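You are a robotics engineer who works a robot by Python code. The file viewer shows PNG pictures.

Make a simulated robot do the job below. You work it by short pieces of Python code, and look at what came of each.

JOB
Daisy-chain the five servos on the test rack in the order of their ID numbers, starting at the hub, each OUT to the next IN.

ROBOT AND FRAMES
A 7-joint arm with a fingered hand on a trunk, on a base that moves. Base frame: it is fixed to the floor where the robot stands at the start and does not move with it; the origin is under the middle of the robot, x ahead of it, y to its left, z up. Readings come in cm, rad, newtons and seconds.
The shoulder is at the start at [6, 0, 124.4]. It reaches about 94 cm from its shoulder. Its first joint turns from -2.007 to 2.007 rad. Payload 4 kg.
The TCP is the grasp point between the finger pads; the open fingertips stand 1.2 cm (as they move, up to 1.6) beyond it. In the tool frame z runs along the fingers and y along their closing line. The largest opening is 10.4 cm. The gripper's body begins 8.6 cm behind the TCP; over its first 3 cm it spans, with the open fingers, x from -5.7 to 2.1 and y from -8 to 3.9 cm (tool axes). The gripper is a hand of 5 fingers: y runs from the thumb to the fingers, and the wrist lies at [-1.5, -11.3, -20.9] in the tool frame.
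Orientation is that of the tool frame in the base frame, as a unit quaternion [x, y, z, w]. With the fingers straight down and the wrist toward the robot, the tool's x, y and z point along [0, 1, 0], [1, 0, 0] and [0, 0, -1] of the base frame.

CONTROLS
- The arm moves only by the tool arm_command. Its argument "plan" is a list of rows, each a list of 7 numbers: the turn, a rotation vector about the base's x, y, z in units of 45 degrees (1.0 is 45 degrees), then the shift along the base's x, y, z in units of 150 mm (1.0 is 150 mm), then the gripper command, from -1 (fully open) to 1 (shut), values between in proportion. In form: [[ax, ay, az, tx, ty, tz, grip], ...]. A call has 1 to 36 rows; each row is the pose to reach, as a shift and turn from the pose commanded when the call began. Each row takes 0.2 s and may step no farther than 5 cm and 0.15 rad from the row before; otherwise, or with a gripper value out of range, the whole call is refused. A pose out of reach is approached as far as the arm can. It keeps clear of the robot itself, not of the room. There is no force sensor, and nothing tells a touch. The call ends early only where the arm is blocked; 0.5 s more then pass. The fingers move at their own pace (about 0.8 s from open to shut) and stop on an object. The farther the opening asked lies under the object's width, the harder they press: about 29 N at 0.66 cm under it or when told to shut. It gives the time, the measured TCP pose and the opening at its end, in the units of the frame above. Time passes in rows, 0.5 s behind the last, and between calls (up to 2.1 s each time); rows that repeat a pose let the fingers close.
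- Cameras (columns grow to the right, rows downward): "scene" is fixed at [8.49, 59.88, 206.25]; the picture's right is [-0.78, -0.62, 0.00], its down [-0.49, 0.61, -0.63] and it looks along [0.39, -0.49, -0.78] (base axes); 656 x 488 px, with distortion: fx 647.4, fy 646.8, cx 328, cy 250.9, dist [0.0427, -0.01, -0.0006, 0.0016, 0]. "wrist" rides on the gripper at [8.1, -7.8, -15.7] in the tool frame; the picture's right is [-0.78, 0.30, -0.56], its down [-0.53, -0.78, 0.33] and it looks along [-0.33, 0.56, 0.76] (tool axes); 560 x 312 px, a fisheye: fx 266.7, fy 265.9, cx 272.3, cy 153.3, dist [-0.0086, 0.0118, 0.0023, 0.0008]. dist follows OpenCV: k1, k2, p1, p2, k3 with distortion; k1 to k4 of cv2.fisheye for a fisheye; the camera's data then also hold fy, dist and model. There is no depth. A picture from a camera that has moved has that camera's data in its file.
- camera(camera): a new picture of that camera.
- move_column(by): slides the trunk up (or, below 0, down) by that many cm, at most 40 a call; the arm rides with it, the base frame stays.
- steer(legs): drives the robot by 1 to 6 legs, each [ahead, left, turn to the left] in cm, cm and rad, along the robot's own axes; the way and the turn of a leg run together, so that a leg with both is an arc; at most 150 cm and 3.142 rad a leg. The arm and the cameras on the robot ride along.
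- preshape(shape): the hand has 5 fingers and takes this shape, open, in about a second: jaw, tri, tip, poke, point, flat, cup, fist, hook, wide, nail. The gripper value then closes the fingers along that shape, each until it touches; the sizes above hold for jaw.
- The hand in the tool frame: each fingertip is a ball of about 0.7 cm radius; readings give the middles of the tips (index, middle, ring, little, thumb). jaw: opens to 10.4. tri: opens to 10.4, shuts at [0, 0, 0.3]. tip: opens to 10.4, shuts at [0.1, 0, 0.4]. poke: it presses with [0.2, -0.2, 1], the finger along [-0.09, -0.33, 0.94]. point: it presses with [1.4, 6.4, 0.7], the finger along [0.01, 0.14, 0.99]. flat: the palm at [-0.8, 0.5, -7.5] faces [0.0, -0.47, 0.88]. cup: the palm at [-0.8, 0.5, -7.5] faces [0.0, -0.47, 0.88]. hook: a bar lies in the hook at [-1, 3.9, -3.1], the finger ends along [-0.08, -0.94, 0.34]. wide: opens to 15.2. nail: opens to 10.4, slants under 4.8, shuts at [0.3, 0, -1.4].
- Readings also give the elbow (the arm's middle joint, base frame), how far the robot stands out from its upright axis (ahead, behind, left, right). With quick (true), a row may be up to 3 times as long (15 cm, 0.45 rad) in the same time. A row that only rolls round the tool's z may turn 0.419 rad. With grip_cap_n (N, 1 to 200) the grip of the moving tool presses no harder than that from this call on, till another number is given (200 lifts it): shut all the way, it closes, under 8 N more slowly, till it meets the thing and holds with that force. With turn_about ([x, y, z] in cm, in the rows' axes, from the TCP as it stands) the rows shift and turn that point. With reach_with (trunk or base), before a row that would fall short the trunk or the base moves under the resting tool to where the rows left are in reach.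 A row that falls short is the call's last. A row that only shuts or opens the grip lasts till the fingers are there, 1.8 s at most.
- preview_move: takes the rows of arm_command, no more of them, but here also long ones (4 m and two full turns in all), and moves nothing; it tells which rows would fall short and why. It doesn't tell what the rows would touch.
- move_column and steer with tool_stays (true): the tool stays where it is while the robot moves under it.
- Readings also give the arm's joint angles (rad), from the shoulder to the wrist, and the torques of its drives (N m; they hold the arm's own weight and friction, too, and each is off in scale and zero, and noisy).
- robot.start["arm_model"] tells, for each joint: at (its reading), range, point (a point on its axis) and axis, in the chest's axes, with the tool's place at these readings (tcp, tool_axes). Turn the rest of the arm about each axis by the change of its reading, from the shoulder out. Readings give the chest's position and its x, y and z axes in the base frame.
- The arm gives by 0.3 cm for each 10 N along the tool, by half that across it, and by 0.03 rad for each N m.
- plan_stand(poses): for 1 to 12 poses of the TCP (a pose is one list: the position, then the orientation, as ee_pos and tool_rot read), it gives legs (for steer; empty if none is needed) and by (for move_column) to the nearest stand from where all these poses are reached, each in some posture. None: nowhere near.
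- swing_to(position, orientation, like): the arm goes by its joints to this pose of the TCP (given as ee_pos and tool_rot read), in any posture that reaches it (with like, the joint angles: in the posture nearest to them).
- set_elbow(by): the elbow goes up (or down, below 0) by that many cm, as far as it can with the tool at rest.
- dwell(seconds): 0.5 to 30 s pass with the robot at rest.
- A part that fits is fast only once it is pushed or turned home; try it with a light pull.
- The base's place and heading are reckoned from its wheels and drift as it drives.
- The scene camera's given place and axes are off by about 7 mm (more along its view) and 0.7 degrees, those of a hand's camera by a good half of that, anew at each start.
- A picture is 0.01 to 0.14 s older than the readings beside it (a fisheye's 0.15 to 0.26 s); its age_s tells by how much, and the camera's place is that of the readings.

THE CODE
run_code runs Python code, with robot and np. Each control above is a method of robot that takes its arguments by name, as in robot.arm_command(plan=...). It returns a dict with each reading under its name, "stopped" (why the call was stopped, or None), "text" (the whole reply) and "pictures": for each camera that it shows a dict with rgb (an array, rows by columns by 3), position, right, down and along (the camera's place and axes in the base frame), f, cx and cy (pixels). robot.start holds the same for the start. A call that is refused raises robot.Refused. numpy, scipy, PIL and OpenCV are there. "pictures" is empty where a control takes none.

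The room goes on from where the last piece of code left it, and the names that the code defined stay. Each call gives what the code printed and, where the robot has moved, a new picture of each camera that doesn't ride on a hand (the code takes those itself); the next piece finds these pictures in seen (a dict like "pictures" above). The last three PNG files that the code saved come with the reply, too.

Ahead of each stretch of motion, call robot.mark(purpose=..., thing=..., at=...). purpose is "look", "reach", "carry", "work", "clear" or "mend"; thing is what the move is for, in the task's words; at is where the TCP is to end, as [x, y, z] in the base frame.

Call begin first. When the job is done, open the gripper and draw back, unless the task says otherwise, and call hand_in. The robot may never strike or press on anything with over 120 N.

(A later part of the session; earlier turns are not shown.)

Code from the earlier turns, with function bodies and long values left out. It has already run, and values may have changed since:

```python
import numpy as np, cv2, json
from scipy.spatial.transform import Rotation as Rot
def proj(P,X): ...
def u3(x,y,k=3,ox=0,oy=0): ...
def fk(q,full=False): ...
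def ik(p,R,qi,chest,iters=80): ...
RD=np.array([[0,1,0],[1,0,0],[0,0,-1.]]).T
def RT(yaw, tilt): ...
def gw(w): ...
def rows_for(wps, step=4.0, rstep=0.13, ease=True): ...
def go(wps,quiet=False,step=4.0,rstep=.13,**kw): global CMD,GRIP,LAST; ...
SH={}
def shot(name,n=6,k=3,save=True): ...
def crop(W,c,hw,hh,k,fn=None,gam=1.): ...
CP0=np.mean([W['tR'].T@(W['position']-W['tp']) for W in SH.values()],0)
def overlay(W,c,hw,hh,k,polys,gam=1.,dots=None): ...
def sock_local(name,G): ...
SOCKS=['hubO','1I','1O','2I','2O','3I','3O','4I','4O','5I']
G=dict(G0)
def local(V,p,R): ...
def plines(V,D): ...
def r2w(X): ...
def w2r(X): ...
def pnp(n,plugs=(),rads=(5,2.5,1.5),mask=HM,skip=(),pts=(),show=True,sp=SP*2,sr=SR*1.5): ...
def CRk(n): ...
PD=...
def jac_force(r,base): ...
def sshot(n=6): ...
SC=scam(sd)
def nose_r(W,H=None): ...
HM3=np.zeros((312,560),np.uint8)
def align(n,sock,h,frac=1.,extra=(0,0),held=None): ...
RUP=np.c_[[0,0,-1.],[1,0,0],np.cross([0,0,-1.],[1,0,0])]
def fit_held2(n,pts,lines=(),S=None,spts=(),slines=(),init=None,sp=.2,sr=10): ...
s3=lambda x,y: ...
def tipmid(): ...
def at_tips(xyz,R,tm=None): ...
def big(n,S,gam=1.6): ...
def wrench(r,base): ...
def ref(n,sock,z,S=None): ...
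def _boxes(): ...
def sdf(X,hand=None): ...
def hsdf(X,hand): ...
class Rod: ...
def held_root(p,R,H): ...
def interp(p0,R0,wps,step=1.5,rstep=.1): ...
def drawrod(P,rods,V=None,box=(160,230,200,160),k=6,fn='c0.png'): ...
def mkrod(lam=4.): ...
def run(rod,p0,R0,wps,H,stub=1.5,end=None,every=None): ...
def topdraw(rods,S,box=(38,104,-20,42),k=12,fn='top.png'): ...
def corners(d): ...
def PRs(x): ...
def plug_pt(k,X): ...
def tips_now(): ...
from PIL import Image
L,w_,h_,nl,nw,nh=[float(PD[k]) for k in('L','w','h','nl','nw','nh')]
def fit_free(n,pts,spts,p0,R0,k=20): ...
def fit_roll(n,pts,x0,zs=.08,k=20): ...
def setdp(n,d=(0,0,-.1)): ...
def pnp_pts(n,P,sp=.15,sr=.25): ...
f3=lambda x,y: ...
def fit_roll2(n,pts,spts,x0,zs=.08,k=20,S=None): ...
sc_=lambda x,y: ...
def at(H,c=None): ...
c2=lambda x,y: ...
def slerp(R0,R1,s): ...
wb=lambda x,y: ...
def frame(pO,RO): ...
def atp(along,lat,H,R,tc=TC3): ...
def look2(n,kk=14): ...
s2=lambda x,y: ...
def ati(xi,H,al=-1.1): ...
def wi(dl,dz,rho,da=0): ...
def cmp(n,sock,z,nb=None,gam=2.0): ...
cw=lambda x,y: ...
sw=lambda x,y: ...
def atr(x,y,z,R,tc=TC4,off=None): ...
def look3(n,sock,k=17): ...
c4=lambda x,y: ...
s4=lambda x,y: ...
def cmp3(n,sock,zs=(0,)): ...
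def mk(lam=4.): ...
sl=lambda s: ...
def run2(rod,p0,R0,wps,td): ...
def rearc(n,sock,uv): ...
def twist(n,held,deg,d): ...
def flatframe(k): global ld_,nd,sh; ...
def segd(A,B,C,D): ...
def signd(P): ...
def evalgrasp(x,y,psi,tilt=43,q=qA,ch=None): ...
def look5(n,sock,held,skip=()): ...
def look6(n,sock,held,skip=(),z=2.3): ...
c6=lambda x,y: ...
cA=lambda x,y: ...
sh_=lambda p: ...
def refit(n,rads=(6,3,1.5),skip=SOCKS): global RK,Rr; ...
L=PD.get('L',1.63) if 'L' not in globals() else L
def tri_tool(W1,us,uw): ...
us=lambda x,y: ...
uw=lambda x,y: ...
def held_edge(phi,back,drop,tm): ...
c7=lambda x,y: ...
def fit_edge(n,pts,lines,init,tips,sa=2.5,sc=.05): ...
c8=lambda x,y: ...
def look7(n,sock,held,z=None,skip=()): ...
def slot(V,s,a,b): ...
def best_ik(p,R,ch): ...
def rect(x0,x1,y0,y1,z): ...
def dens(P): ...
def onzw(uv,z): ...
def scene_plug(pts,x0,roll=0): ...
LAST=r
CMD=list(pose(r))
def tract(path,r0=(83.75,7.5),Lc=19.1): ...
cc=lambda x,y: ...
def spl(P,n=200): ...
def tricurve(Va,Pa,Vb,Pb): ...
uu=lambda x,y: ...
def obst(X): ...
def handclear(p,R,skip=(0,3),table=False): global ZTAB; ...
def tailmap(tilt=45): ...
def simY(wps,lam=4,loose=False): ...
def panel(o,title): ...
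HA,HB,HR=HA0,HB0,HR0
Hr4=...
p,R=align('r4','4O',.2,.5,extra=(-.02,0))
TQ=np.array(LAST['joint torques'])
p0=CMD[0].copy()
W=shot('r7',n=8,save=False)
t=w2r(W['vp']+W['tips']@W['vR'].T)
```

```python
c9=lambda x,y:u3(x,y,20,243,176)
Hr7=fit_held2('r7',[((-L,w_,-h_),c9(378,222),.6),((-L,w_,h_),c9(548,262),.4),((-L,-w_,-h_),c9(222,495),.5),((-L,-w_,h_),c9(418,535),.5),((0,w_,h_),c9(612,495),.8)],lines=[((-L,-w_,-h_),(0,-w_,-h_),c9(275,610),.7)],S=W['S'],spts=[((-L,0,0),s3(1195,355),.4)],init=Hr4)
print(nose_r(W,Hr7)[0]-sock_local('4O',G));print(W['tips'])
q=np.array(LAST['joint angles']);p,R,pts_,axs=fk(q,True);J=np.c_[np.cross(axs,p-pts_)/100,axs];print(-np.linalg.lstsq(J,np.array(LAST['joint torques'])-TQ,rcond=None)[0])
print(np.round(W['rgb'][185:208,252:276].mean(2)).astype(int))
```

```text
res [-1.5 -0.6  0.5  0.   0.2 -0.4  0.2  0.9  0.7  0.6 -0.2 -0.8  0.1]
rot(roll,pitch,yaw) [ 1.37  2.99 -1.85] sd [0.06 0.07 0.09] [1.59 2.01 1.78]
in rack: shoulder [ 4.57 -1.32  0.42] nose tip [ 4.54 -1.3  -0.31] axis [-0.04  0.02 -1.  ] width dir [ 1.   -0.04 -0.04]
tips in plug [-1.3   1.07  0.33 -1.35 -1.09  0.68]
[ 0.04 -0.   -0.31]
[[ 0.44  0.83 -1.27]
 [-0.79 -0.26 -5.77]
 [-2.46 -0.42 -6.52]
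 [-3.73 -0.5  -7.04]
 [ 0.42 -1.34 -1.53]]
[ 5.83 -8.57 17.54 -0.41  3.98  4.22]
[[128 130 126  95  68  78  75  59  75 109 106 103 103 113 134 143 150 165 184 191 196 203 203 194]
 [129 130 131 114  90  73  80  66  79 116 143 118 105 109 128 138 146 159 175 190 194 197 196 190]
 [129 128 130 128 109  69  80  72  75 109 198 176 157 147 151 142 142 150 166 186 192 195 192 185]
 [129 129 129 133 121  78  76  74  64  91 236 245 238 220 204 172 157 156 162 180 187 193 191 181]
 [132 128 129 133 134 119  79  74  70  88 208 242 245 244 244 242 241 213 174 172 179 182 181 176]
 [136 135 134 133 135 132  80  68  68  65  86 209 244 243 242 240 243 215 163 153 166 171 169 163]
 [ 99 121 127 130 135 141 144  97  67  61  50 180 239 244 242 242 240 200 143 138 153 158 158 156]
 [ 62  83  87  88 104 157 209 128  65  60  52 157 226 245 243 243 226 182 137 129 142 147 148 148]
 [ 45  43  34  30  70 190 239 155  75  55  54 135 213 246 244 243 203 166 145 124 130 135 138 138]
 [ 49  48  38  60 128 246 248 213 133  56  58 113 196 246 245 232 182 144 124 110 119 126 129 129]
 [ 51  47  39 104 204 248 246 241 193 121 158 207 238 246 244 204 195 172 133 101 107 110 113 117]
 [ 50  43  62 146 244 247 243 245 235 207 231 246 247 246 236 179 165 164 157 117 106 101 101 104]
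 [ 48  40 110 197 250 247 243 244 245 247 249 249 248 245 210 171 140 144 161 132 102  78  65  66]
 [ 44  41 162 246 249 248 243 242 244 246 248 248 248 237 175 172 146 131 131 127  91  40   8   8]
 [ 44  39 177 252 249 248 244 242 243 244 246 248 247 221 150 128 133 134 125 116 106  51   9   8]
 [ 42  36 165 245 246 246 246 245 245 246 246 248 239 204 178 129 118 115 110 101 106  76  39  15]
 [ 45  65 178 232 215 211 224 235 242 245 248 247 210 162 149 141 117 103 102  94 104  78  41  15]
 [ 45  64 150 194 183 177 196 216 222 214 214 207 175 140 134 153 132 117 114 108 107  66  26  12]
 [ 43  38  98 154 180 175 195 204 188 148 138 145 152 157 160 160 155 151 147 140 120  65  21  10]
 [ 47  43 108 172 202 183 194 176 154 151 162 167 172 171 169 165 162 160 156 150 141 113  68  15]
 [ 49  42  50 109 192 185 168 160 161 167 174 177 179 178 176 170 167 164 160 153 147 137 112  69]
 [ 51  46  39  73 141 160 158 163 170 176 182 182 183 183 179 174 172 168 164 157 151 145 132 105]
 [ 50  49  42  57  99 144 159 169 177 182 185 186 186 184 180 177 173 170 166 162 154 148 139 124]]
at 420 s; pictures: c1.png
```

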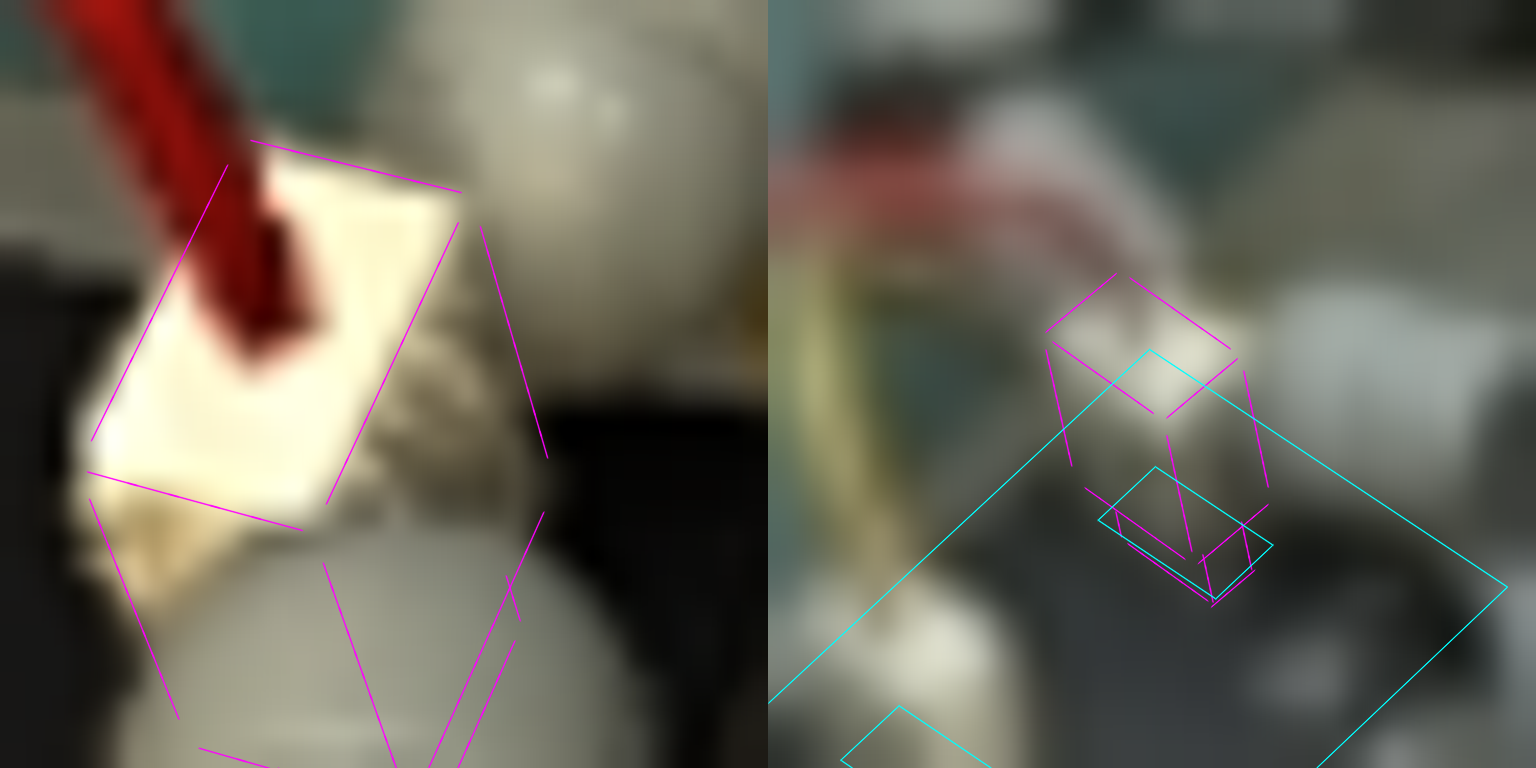

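```python
p0,R0=CMD[0].copy(),CMD[1].copy();tm=W['tips'][[0,4]].mean(0)
dR=Rot.from_euler('z',3.5,degrees=True).as_matrix()@Rot.from_rotvec(np.radians(-6)*R0[:,1]).as_matrix();R1=dR@R0
piv=R0.T@(r2w(sock_local('4O',G)+[0.05,-.25,1.7])-W['vp'])
p1=p0+R0@piv-R1@piv+[-.07,0.02,0]
print(p1-p0,np.degrees(Rot.from_matrix(R1@RD.T).as_euler('ZYX')))
go([(p0+[0,0,.28],None,None),((p0+p1)/2+[0,0,.28],slerp(R0,R1,.5),None),(p1+[0,0,.25],R1,None),(p1+[0,0,-.3],R1,None,.15)],grip_cap_n=13);print('F',jac_force(LAST,TQ))
W=shot('r8',n=8,save=False);pnp('r8',mask=HM3,skip=SOCKS,show=False,rads=(3,1.5))
W['S']=sshot(12);W['so']=SH['r2']['so'];cmp('r8','4O',0)
t=w2r(W['vp']+W['tips']@W['vR'].T);print(t[[0,4]]-sock_local('4O',G),t[3]-sock_local('2I',G))
```

```text
[-0.08 -0.09 -0.04] [ 7.27 -0.86 41.88]
t 421.9 n 7 pos [79.39  8.88 88.49] err [ 0.13 -0.15  0.32] roterr [ 0.1   0.01 -0.04] w 0.3 q [ 0.94  1.35  0.94  1.83  0.8   0.06 -1.35] tips [0.44, 0.83, -1.27] [0.37, -1.38, -1.38] chest [24.27, 0.47, 116.76]
F [-2.66 -1.59 10.42]
r8 edges 68 med 0.2 dp [-0.07  0.21  0.19] [-0.15  0.03 -0.1 ] TCP [79.32  9.09 88.68] minus cmd [0.06 0.06 0.5 ] [-0.06  0.04 -0.14]
[[ 1.17 -0.26  1.23]
 [-1.02 -0.57  1.23]] [0.4  0.59 2.73]
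at 422 s; pictures: scene, c0.png, c1.png
```

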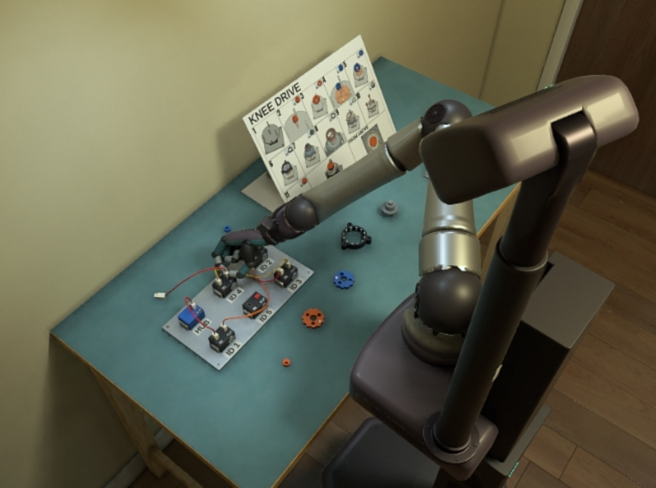

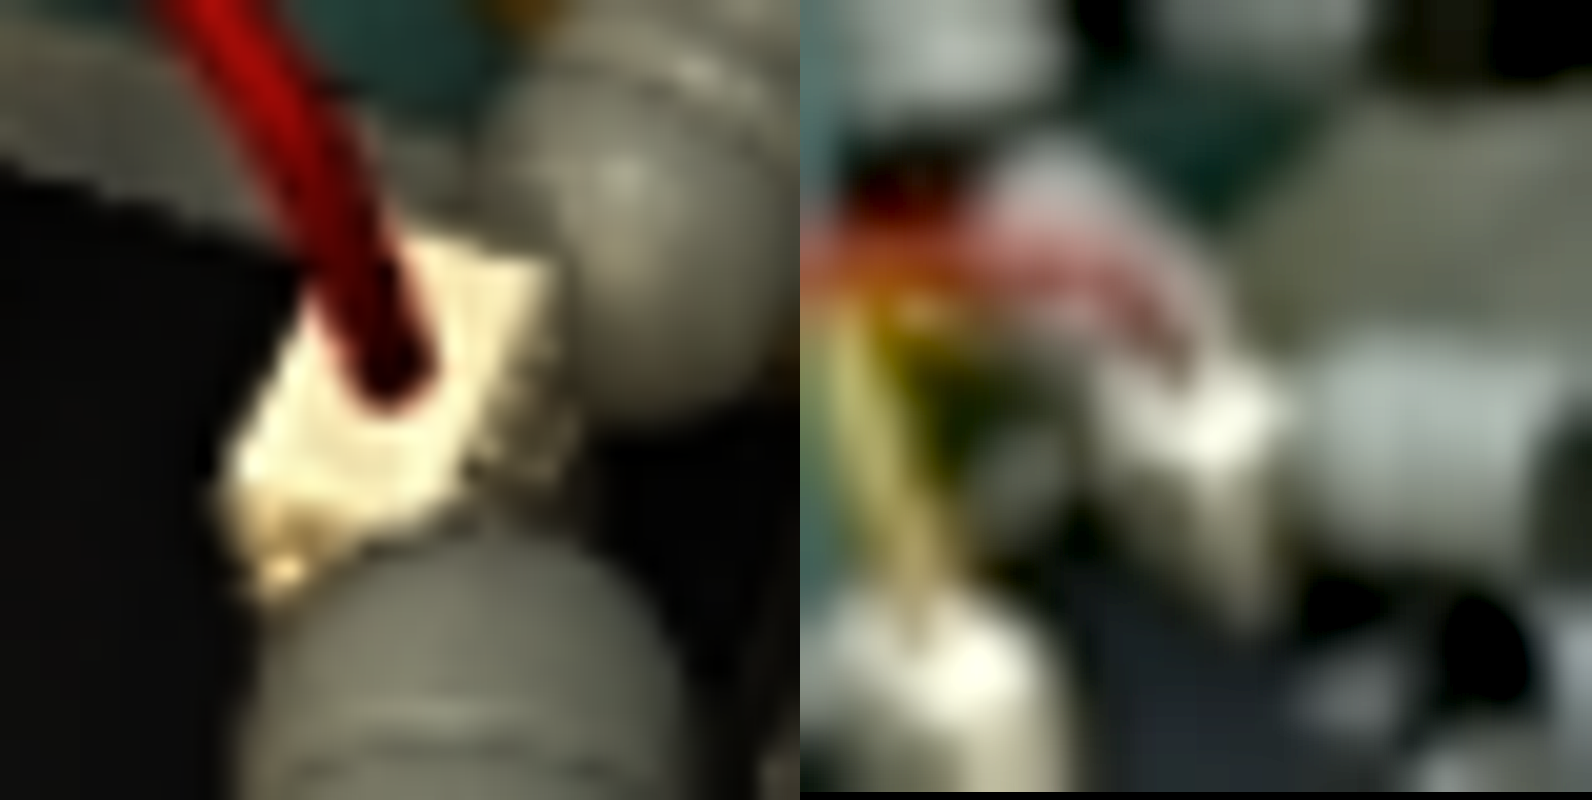

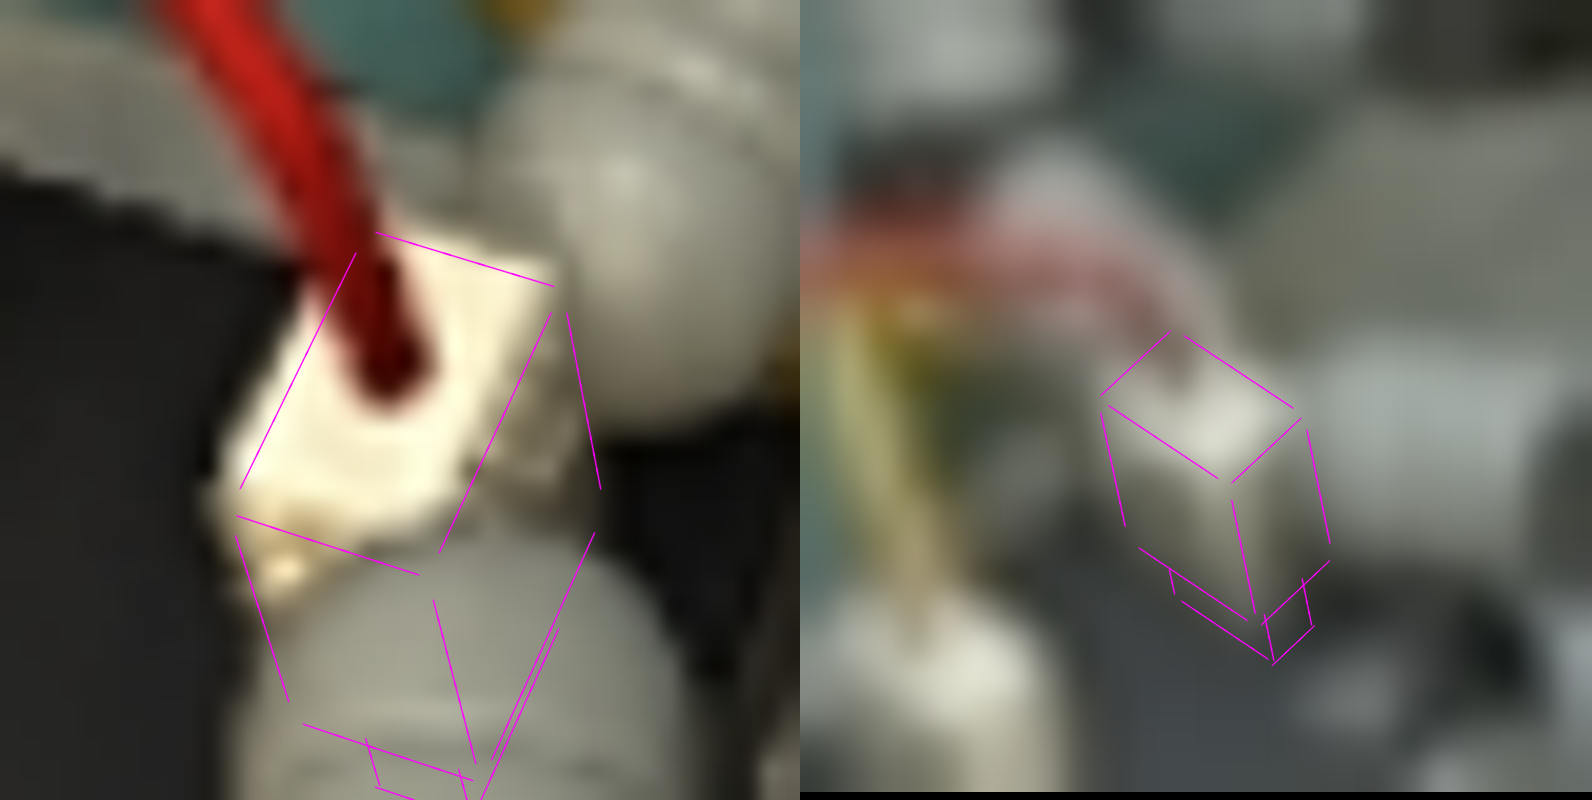

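```python
go([(CMD[0]+[-.03,0,-.36],None,None,.13)],grip_cap_n=15);print('F',jac_force(LAST,TQ))
W=shot('r9',n=8,save=False);pnp('r9',mask=HM3,skip=SOCKS,show=False,rads=(3,1.5))
W['S']=sshot(12);W['so']=SH['r2']['so'];cmp('r9','4O',0)
t=w2r(W['vp']+W['tips']@W['vR'].T);print(t[[0,4]]-sock_local('4O',G),t[3]-sock_local('2I',G))
V=CRk('r9');s1=sock_local('4I',G);s0=sock_local('4O',G)
Image.fromarray(overlay(W,(250,198),34,22,20,plines(local(V,s1,RUP),PD)+plines(local(V,s0,RUP),PD),gam=1.3)).save('w.png')
```

```text
t 422.7 n 3 pos [79.4   8.91 88.55] err [ 0.17 -0.12  0.74] roterr [ 0.18 -0.06 -0.07] w 0.35 q [ 0.95  1.35  0.94  1.83  0.79  0.06 -1.35] tips [0.31, 0.82, -1.25] [0.38, -1.45, -1.47] chest [24.26, 0.46, 116.77]
F [-1.94 -2.39 15.22]
r9 edges 69 med 0.16 dp [-0.09  0.15  0.06] [-0.18  0.06 -0.07] TCP [79.31  9.06 88.61] minus cmd [0.08 0.03 0.8 ] [-0.01 -0.   -0.13]
[[ 1.16 -0.38  1.06]
 [-1.1  -0.67  1.24]] [0.39 0.56 2.66]
at 423 s; pictures: scene, c0.png, c1.png, w.png
```

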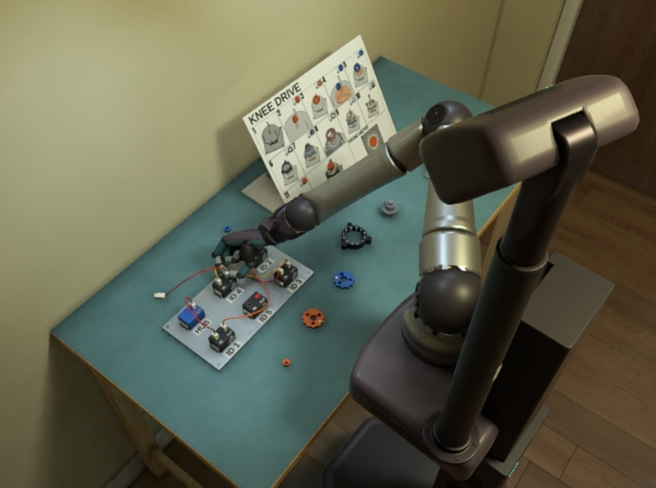

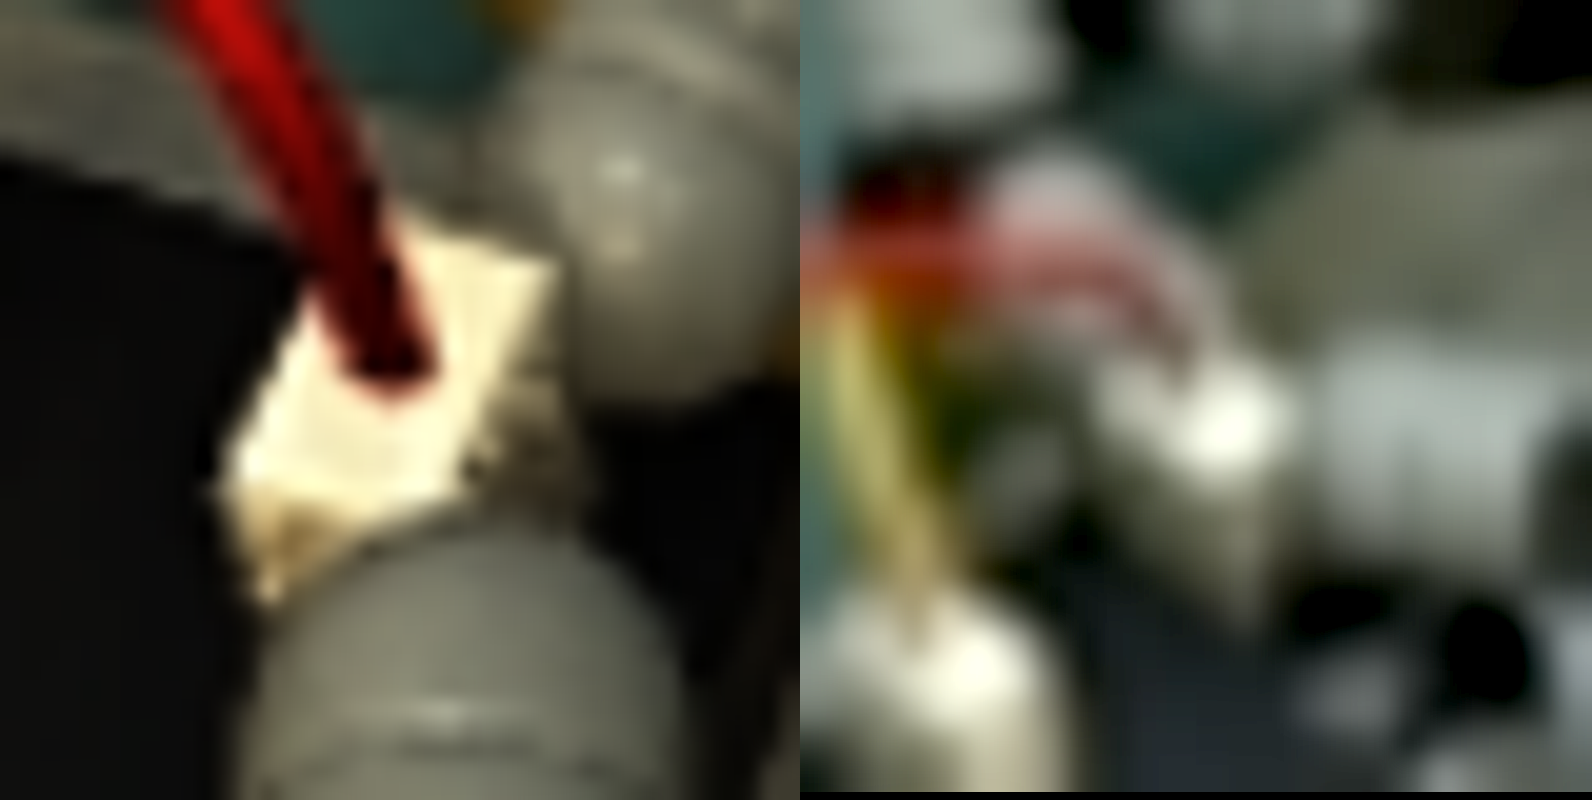

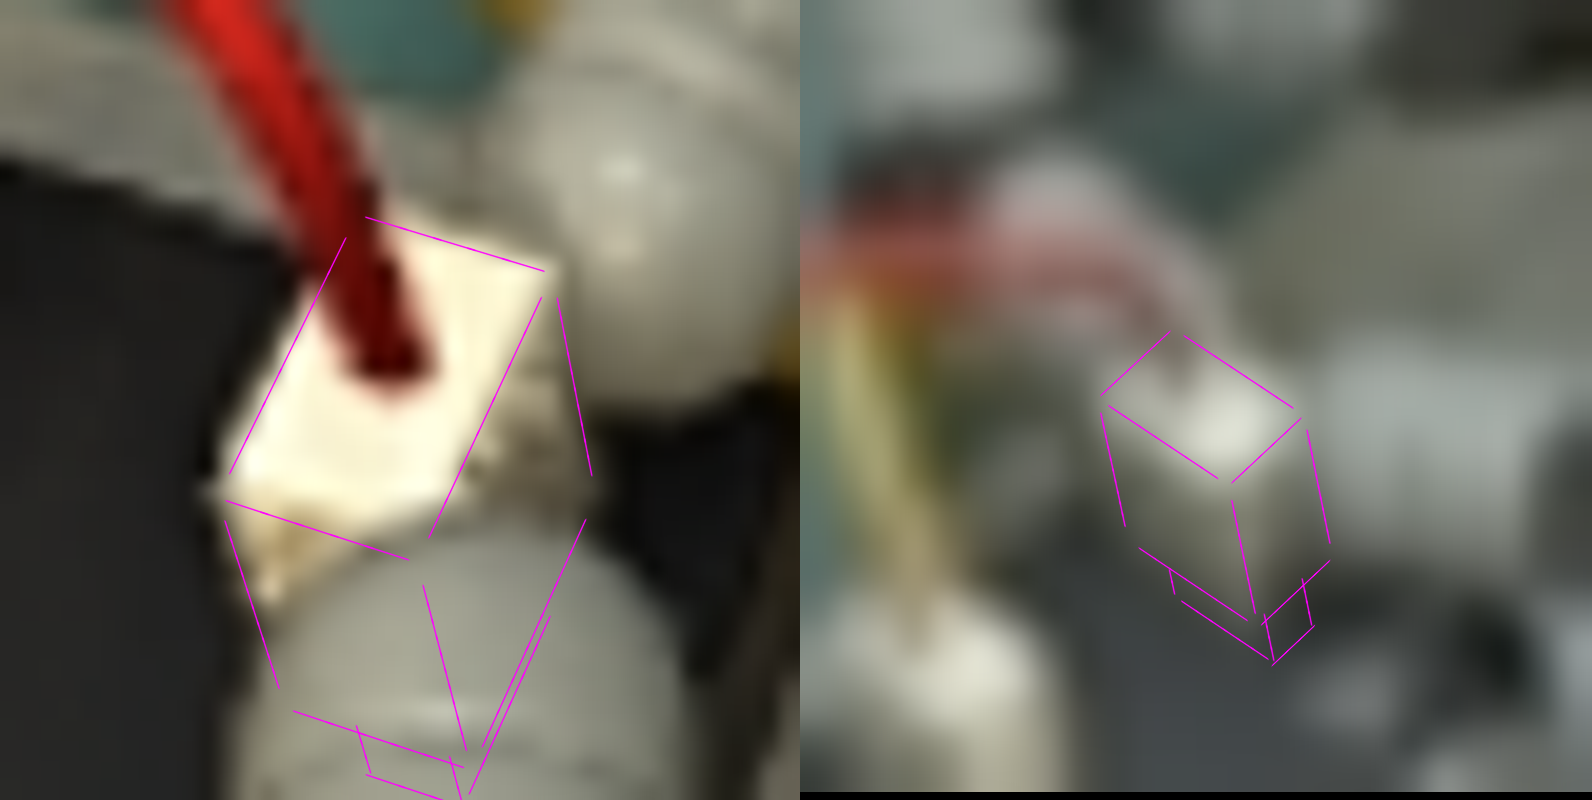

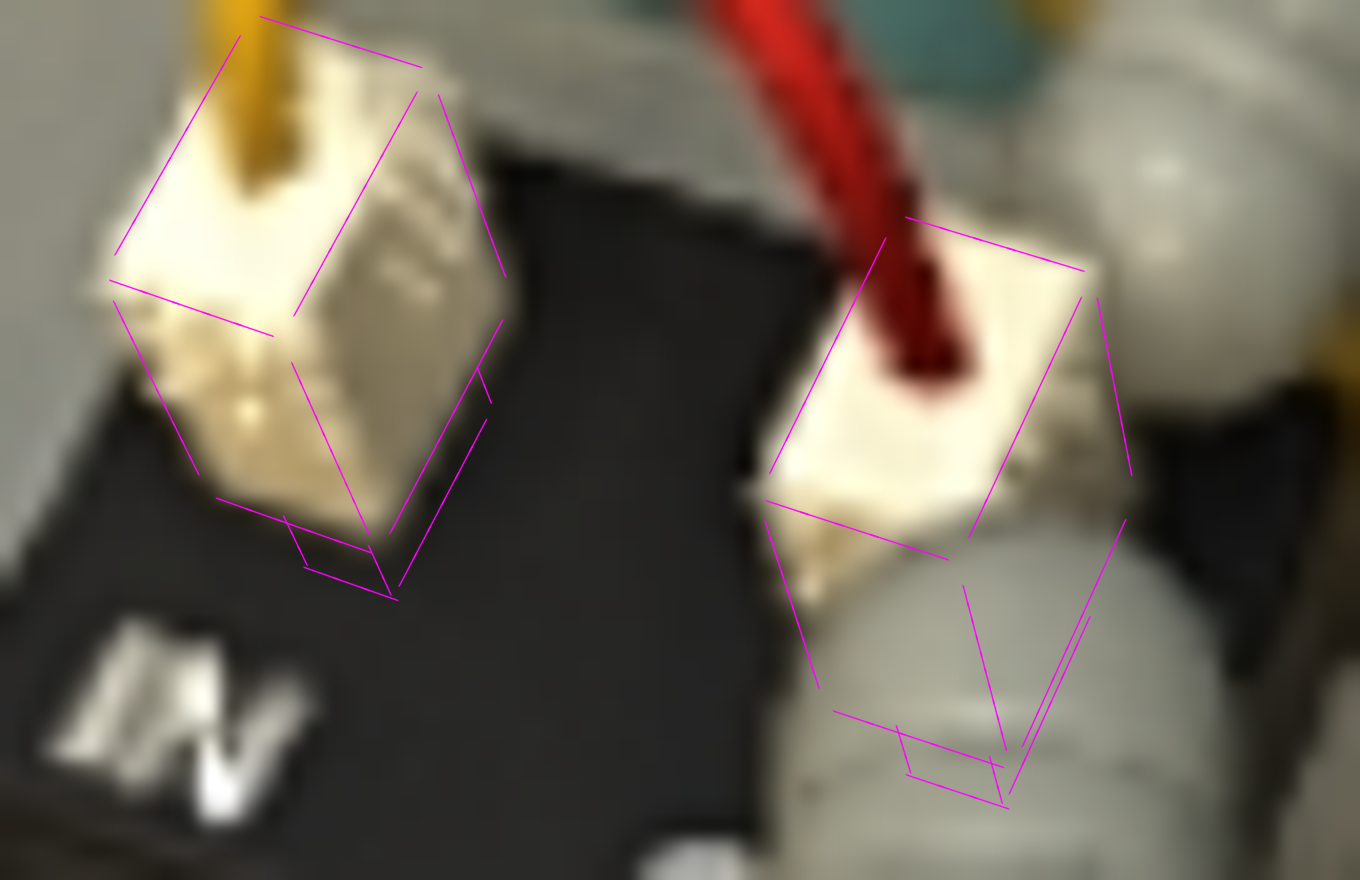

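```python
go([(CMD[0]+[-.05,0,-.22],None,None,.12)],grip_cap_n=16);print('F',jac_force(LAST,TQ))
W=shot('r10',n=8,save=False);pnp('r10',mask=HM3,skip=SOCKS,show=False,rads=(3,1.5))
W['S']=S=sshot(12);W['so']=SH['r2']['so'];cmp('r10','4O',0)
t=w2r(W['vp']+W['tips']@W['vR'].T);print(t[[0,4]]-sock_local('4O',G),t[3]-sock_local('2I',G))
V=CRk('r10');s1=sock_local('4I',G);s0=sock_local('4O',G)
Image.fromarray(overlay(W,(250,198),34,22,20,plines(local(V,s1,RUP),PD)+plines(local(V,s0,RUP),PD),gam=1.3)).save('w.png')
crop(S,(162,294),12,12,30,'c0.png',gam=.8)
```

```text
t 423.3 n 2 pos [79.4   8.83 88.36] err [ 0.22 -0.2   0.77] roterr [ 0.18 -0.06 -0.07] w 0.4 q [ 0.95  1.36  0.94  1.83  0.79  0.06 -1.36] tips [0.31, 0.82, -1.25] [0.55, -1.42, -1.49] chest [24.23, 0.45, 116.77]
F [-1.45 -2.77 18.  ]
r10 edges 71 med 0.15 dp [-0.1   0.18  0.15] [-0.12 -0.04 -0.15] TCP [79.3   9.01 88.51] minus cmd [ 0.12 -0.02  0.91] [ 0.06 -0.1  -0.21]
[[ 1.14 -0.43  0.96]
 [-1.1  -0.6   1.26]] [0.35 0.5  2.55]
c0.png origin 150 282 k 30
at 423 s; pictures: scene, c1.png, w.png, c0.png
```

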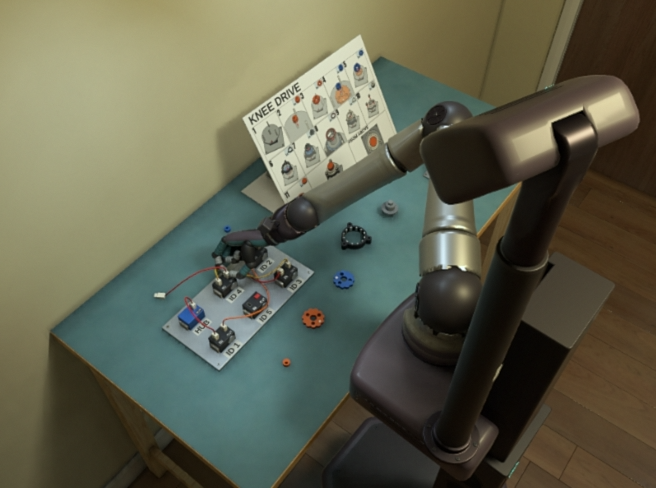

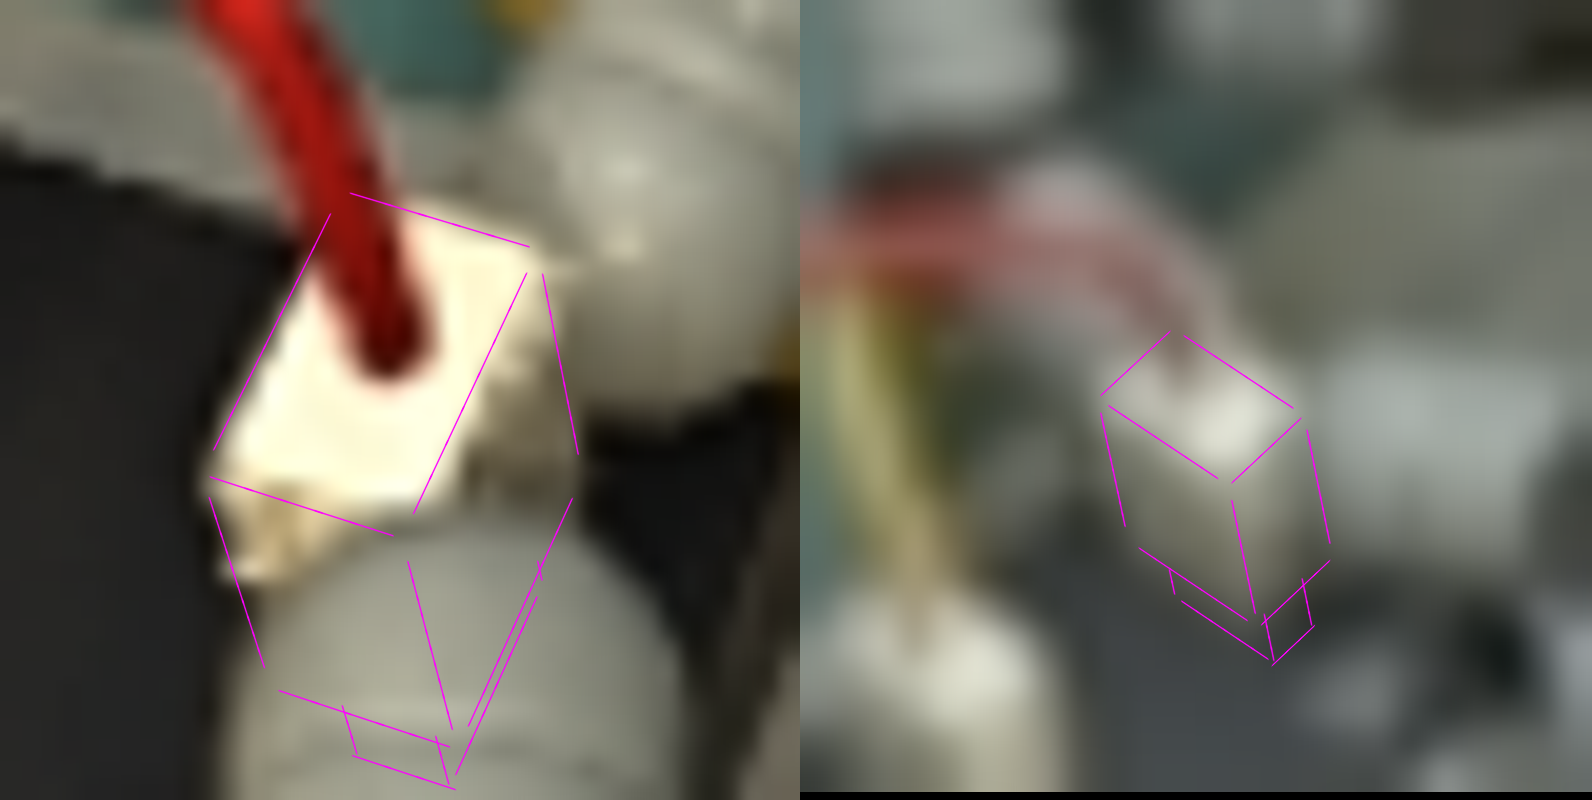

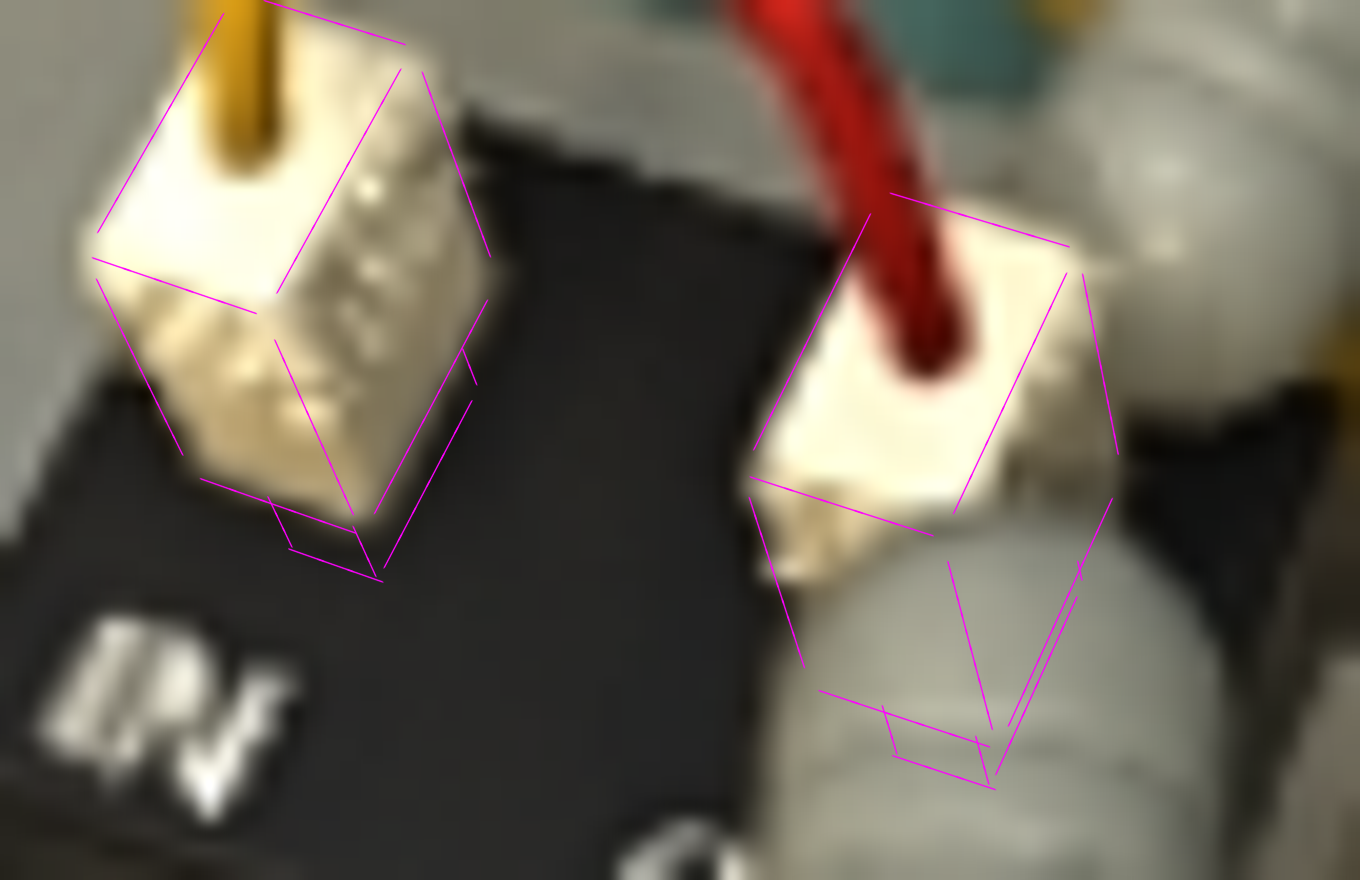

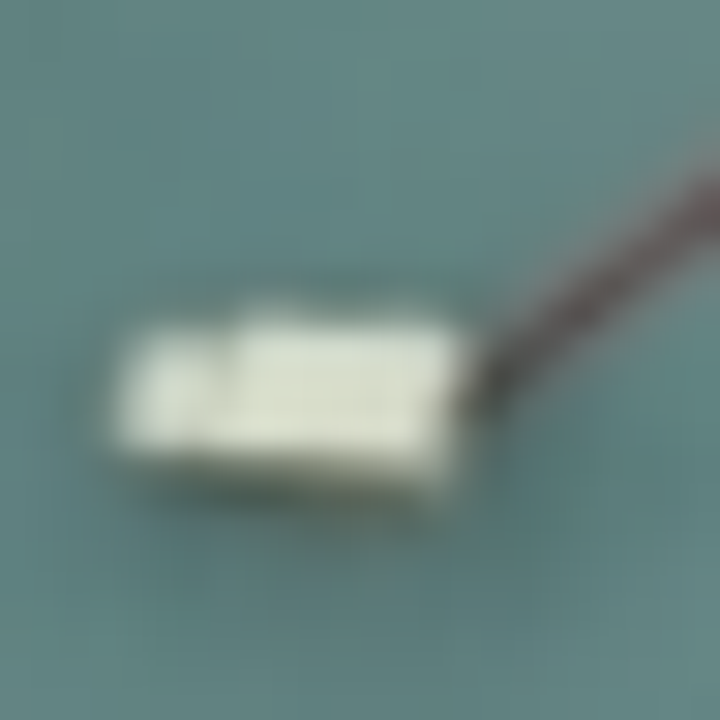

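```python
uu=lambda x,y:u3(x,y,30,150,282)
B2=scene_plug([((-L/2,0,h_),uu(338,388)),((nl*.55,0,.19),uu(165,392))],[15,10,.7])
V=CRk('r10');Vl=local(V,*B2);c=proj(Vl,[-.5,0,0])[0]
Image.fromarray(np.hstack([overlay(S,(162,294),12,12,30,plines(local(SC,*B2),PD),gam=.7),overlay(W,c,12,12,30,plines(Vl,PD),gam=1.5)])).save('c1.png');print(c)
sh,nd,ld_=frame(*B2);psi=np.degrees(np.arctan2(nd[1],nd[0]))
for dpsi in(0,6):
  for tilt in(45,48):
    R=RT(psi+90+dpsi,tilt);p=atp(-1.3,.1,.6,R);d=handclear(p,R,skip=());print(dpsi,tilt,p,d.min(),d.argmin(),d[[1,2,15,18,19]],'cam',p+R@CP0)
ch=np.array(LAST['chest position']);print(ik(p,R,np.array(LAST['joint angles']),ch))
```

```text
0 [-0.3 -0.1  0.3  0.1] [89.19 21.18 85.43] 37.37682966659531
[212.08 114.74]
0 45 [88.97 21.22 84.92] 1.0624333116077105 2 [1.26 1.06 1.56 4.23 1.14] cam [80.35  4.84 90.25]
0 48 [89.   21.24 84.99] 0.6584364644531002 19 [1.14 0.94 1.23 3.65 0.66] cam [80.18  4.71 89.43]
6 45 [88.88 21.31 84.92] 0.8893529091051415 2 [1.09 0.89 1.68 4.99 1.23] cam [82.03  4.12 90.25]
6 48 [88.91 21.34 84.99] 0.6477301720434283 19 [0.97 0.77 1.38 4.45 0.65] cam [81.87  3.97 89.43]
(array([ 0.56,  1.85,  1.47,  1.16, -0.79,  0.91, -2.45]), np.float64(4.819135301037582e-14), 9.72747708596754e-16)
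at 423 s; pictures: c1.png
```

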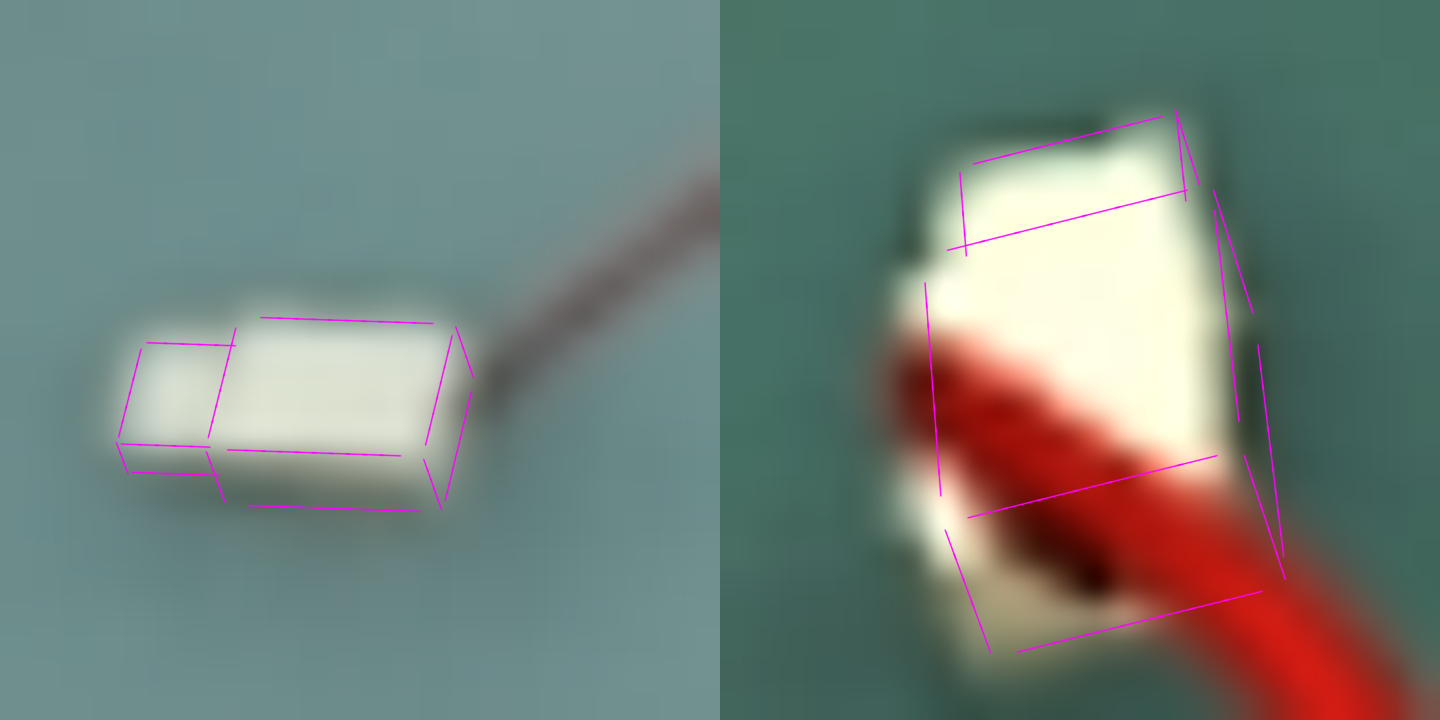

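```python
qs_=np.array(LAST['joint angles']);Rg=RT(136,45);ph=atp(-1.3,.1,3.4,Rg)
qa=ik(CMD[0]+[0,-1,8],CMD[1],qs_,ch)[0];qb=ik(ph+[0,0,6],Rg,np.array([.56,1.85,1.47,1.16,-.79,.91,-2.45]),ch)[0];print(qa,qb)
for s in np.linspace(0,1,6):
    p,R=fk(qa+(qb-qa)*s);print(round(s,1),p+ch,np.degrees(Rot.from_matrix(R@RD.T).as_euler('ZYX')),'slerp',np.degrees(Rot.from_matrix(slerp(CMD[1],Rg,s)@RD.T).as_euler('ZYX')))
pa=CMD[0]+[0,-1,8];pb=ph+[0,0,6.5]
def tryp(ws):
    rows,_,_,_=rows_for(ws,rstep=.14);print(len(rows),robot.preview_move(plan=rows)['text'].split('fingertips')[0])
base=[(pa,None,None,2.7)]
tryp(base+[(pb,Rg,None),(ph,Rg,None,2.2)])
tryp(base+[(pa+(pb-pa)*s,fk(qa+(qb-qa)*s)[1],None) for s in(.33,.67,1)]+[(ph,Rg,None,2.2)])
for s in np.linspace(0,1,9):
    p=pa+(pb-pa)*s;R=slerp(CMD[1],Rg,s);X=np.vstack([p+HA@R.T,p+HB@R.T]);lo=X[:,2]-np.r_[HR,HR];i=lo.argmin();print(round(s,2),'lowest',lo[i].round(1),X[i].round(1),i%20,'clear',handclear(p,R,skip=()).min().round(1),'cam',(p+R@CP0).round(1))
```

```text
[ 0.96  1.12  0.96  1.89  0.65  0.15 -1.03] [ 0.55  1.66  1.48  1.2  -0.7   1.01 -2.33]
0.0 [79.18  8.03 95.59] [ 7.27 -0.86 41.88] slerp [ 7.27 -0.86 41.88]
0.2 [81.03 13.54 97.76] [ 35.11 -19.13  29.18] slerp [ 29.16 -17.39  29.35]
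0.4 [82.58 17.39 98.74] [ 66.36 -29.19   6.75] slerp [ 56.58 -27.27   9.73]
0.6 [84.43 19.83 98.43] [ 97.04 -26.93 -18.23] slerp [ 87.16 -27.02 -13.47]
0.8 [86.64 21.1  96.79] [119.92 -15.19 -36.07] slerp [114.32 -16.74 -32.79]
1.0 [88.84 21.34 93.72] [136.  -0. -45.] slerp [136.   0. -45.]
24 every row is in reach

25 every row is in reach

0.0 lowest 95.5 [81.6  2.2 96.4] 14 clear 5.4 cam [ 71.8   2.6 112.5]
0.12 lowest 95.4 [77.1  7.4 96.4] 4 clear 5.3 cam [ 70.7   3.6 110.9]
0.25 lowest 94.7 [78.8  8.4 95.7] 4 clear 4.4 cam [ 70.2   4.1 109. ]
0.38 lowest 94.2 [80.6  9.5 95.2] 4 clear 4.0 cam [ 70.4   4.1 106.8]
0.5 lowest 93.9 [82.6 10.8 94.9] 4 clear 4.5 cam [ 71.4   3.9 104.7]
0.62 lowest 93.8 [84.6 12.3 94.8] 4 clear 5.8 cam [ 73.3   3.6 102.7]
0.75 lowest 93.9 [86.7 13.9 94.9] 4 clear 7.6 cam [ 75.9   3.3 101.1]
0.88 lowest 94.2 [88.6 15.8 95.2] 4 clear 7.4 cam [ 79.1   3.4 100.1]
1.0 lowest 94.3 [87.3 21.2 95. ] 0 clear 6.7 cam [82.8  3.9 99.6]
at 423 s; pictures: scene
```

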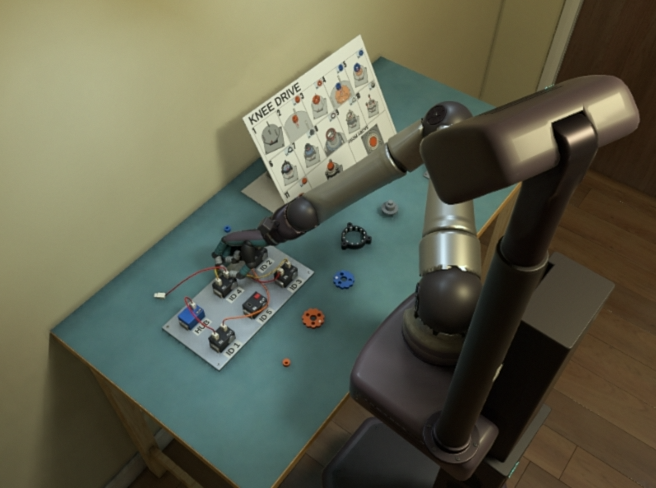

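```python
p0=CMD[0].copy()
robot.mark(purpose='clear',thing='red lead plug in ID 4 OUT',at=[float(x) for x in p0+[0,-1.2,8.6]])
go([(p0+[0.05,0,.95],None,None,.48),(None,None,gw(2.1)),(None,None,None),(p0+[0,-.6,3],None,None,1.1),(p0+[0,-1.2,8.6],None,None,1.9)],grip_cap_n=6)
W=shot('r11',n=8,save=False);pnp('r11',mask=HM3,skip=SOCKS,show=False);S=sshot(12);W['S']=S
crop(W,(280,156),280,156,2,'w.png');crop(S,(225,285),75,60,8,'c0.png',gam=.7)
ims=[]
for ss in(('4I','4O'),('2I','2O')):
    s0=(sock_local(ss[0],G)+sock_local(ss[1],G))/2;ims.append(overlay(S,proj(SC,s0+[0,0,.8])[0],14,14,26,sum([plines(local(SC,sock_local(s,G),RUP),PD) for s in ss],[]),gam=.7))
Image.fromarray(np.hstack(ims)).save('c1.png')
```

```text
t 426.3 n 9 pos [79.27  7.93 96.26] err [0.09 0.1  0.07] roterr [-0.19  0.07 -0.01] w 2.15 q [ 0.93  1.05  0.9   1.9   0.91  0.2  -1.24] tips [0.33, 1.82, -1.3] [0.21, -1.85, -1.43] chest [24.4, 0.6, 116.77]
r11 edges 78 med 0.16 dp [-0.07  0.07 -0.05] [-0.17  0.06 -0.13] TCP [79.2   8.   96.21] minus cmd [0.02 0.17 0.02] [-0.36  0.12 -0.14]
w.png origin 0 0 k 2
c0.png origin 150 225 k 8
at 426 s; pictures: scene, w.png, c0.png, c1.png
```

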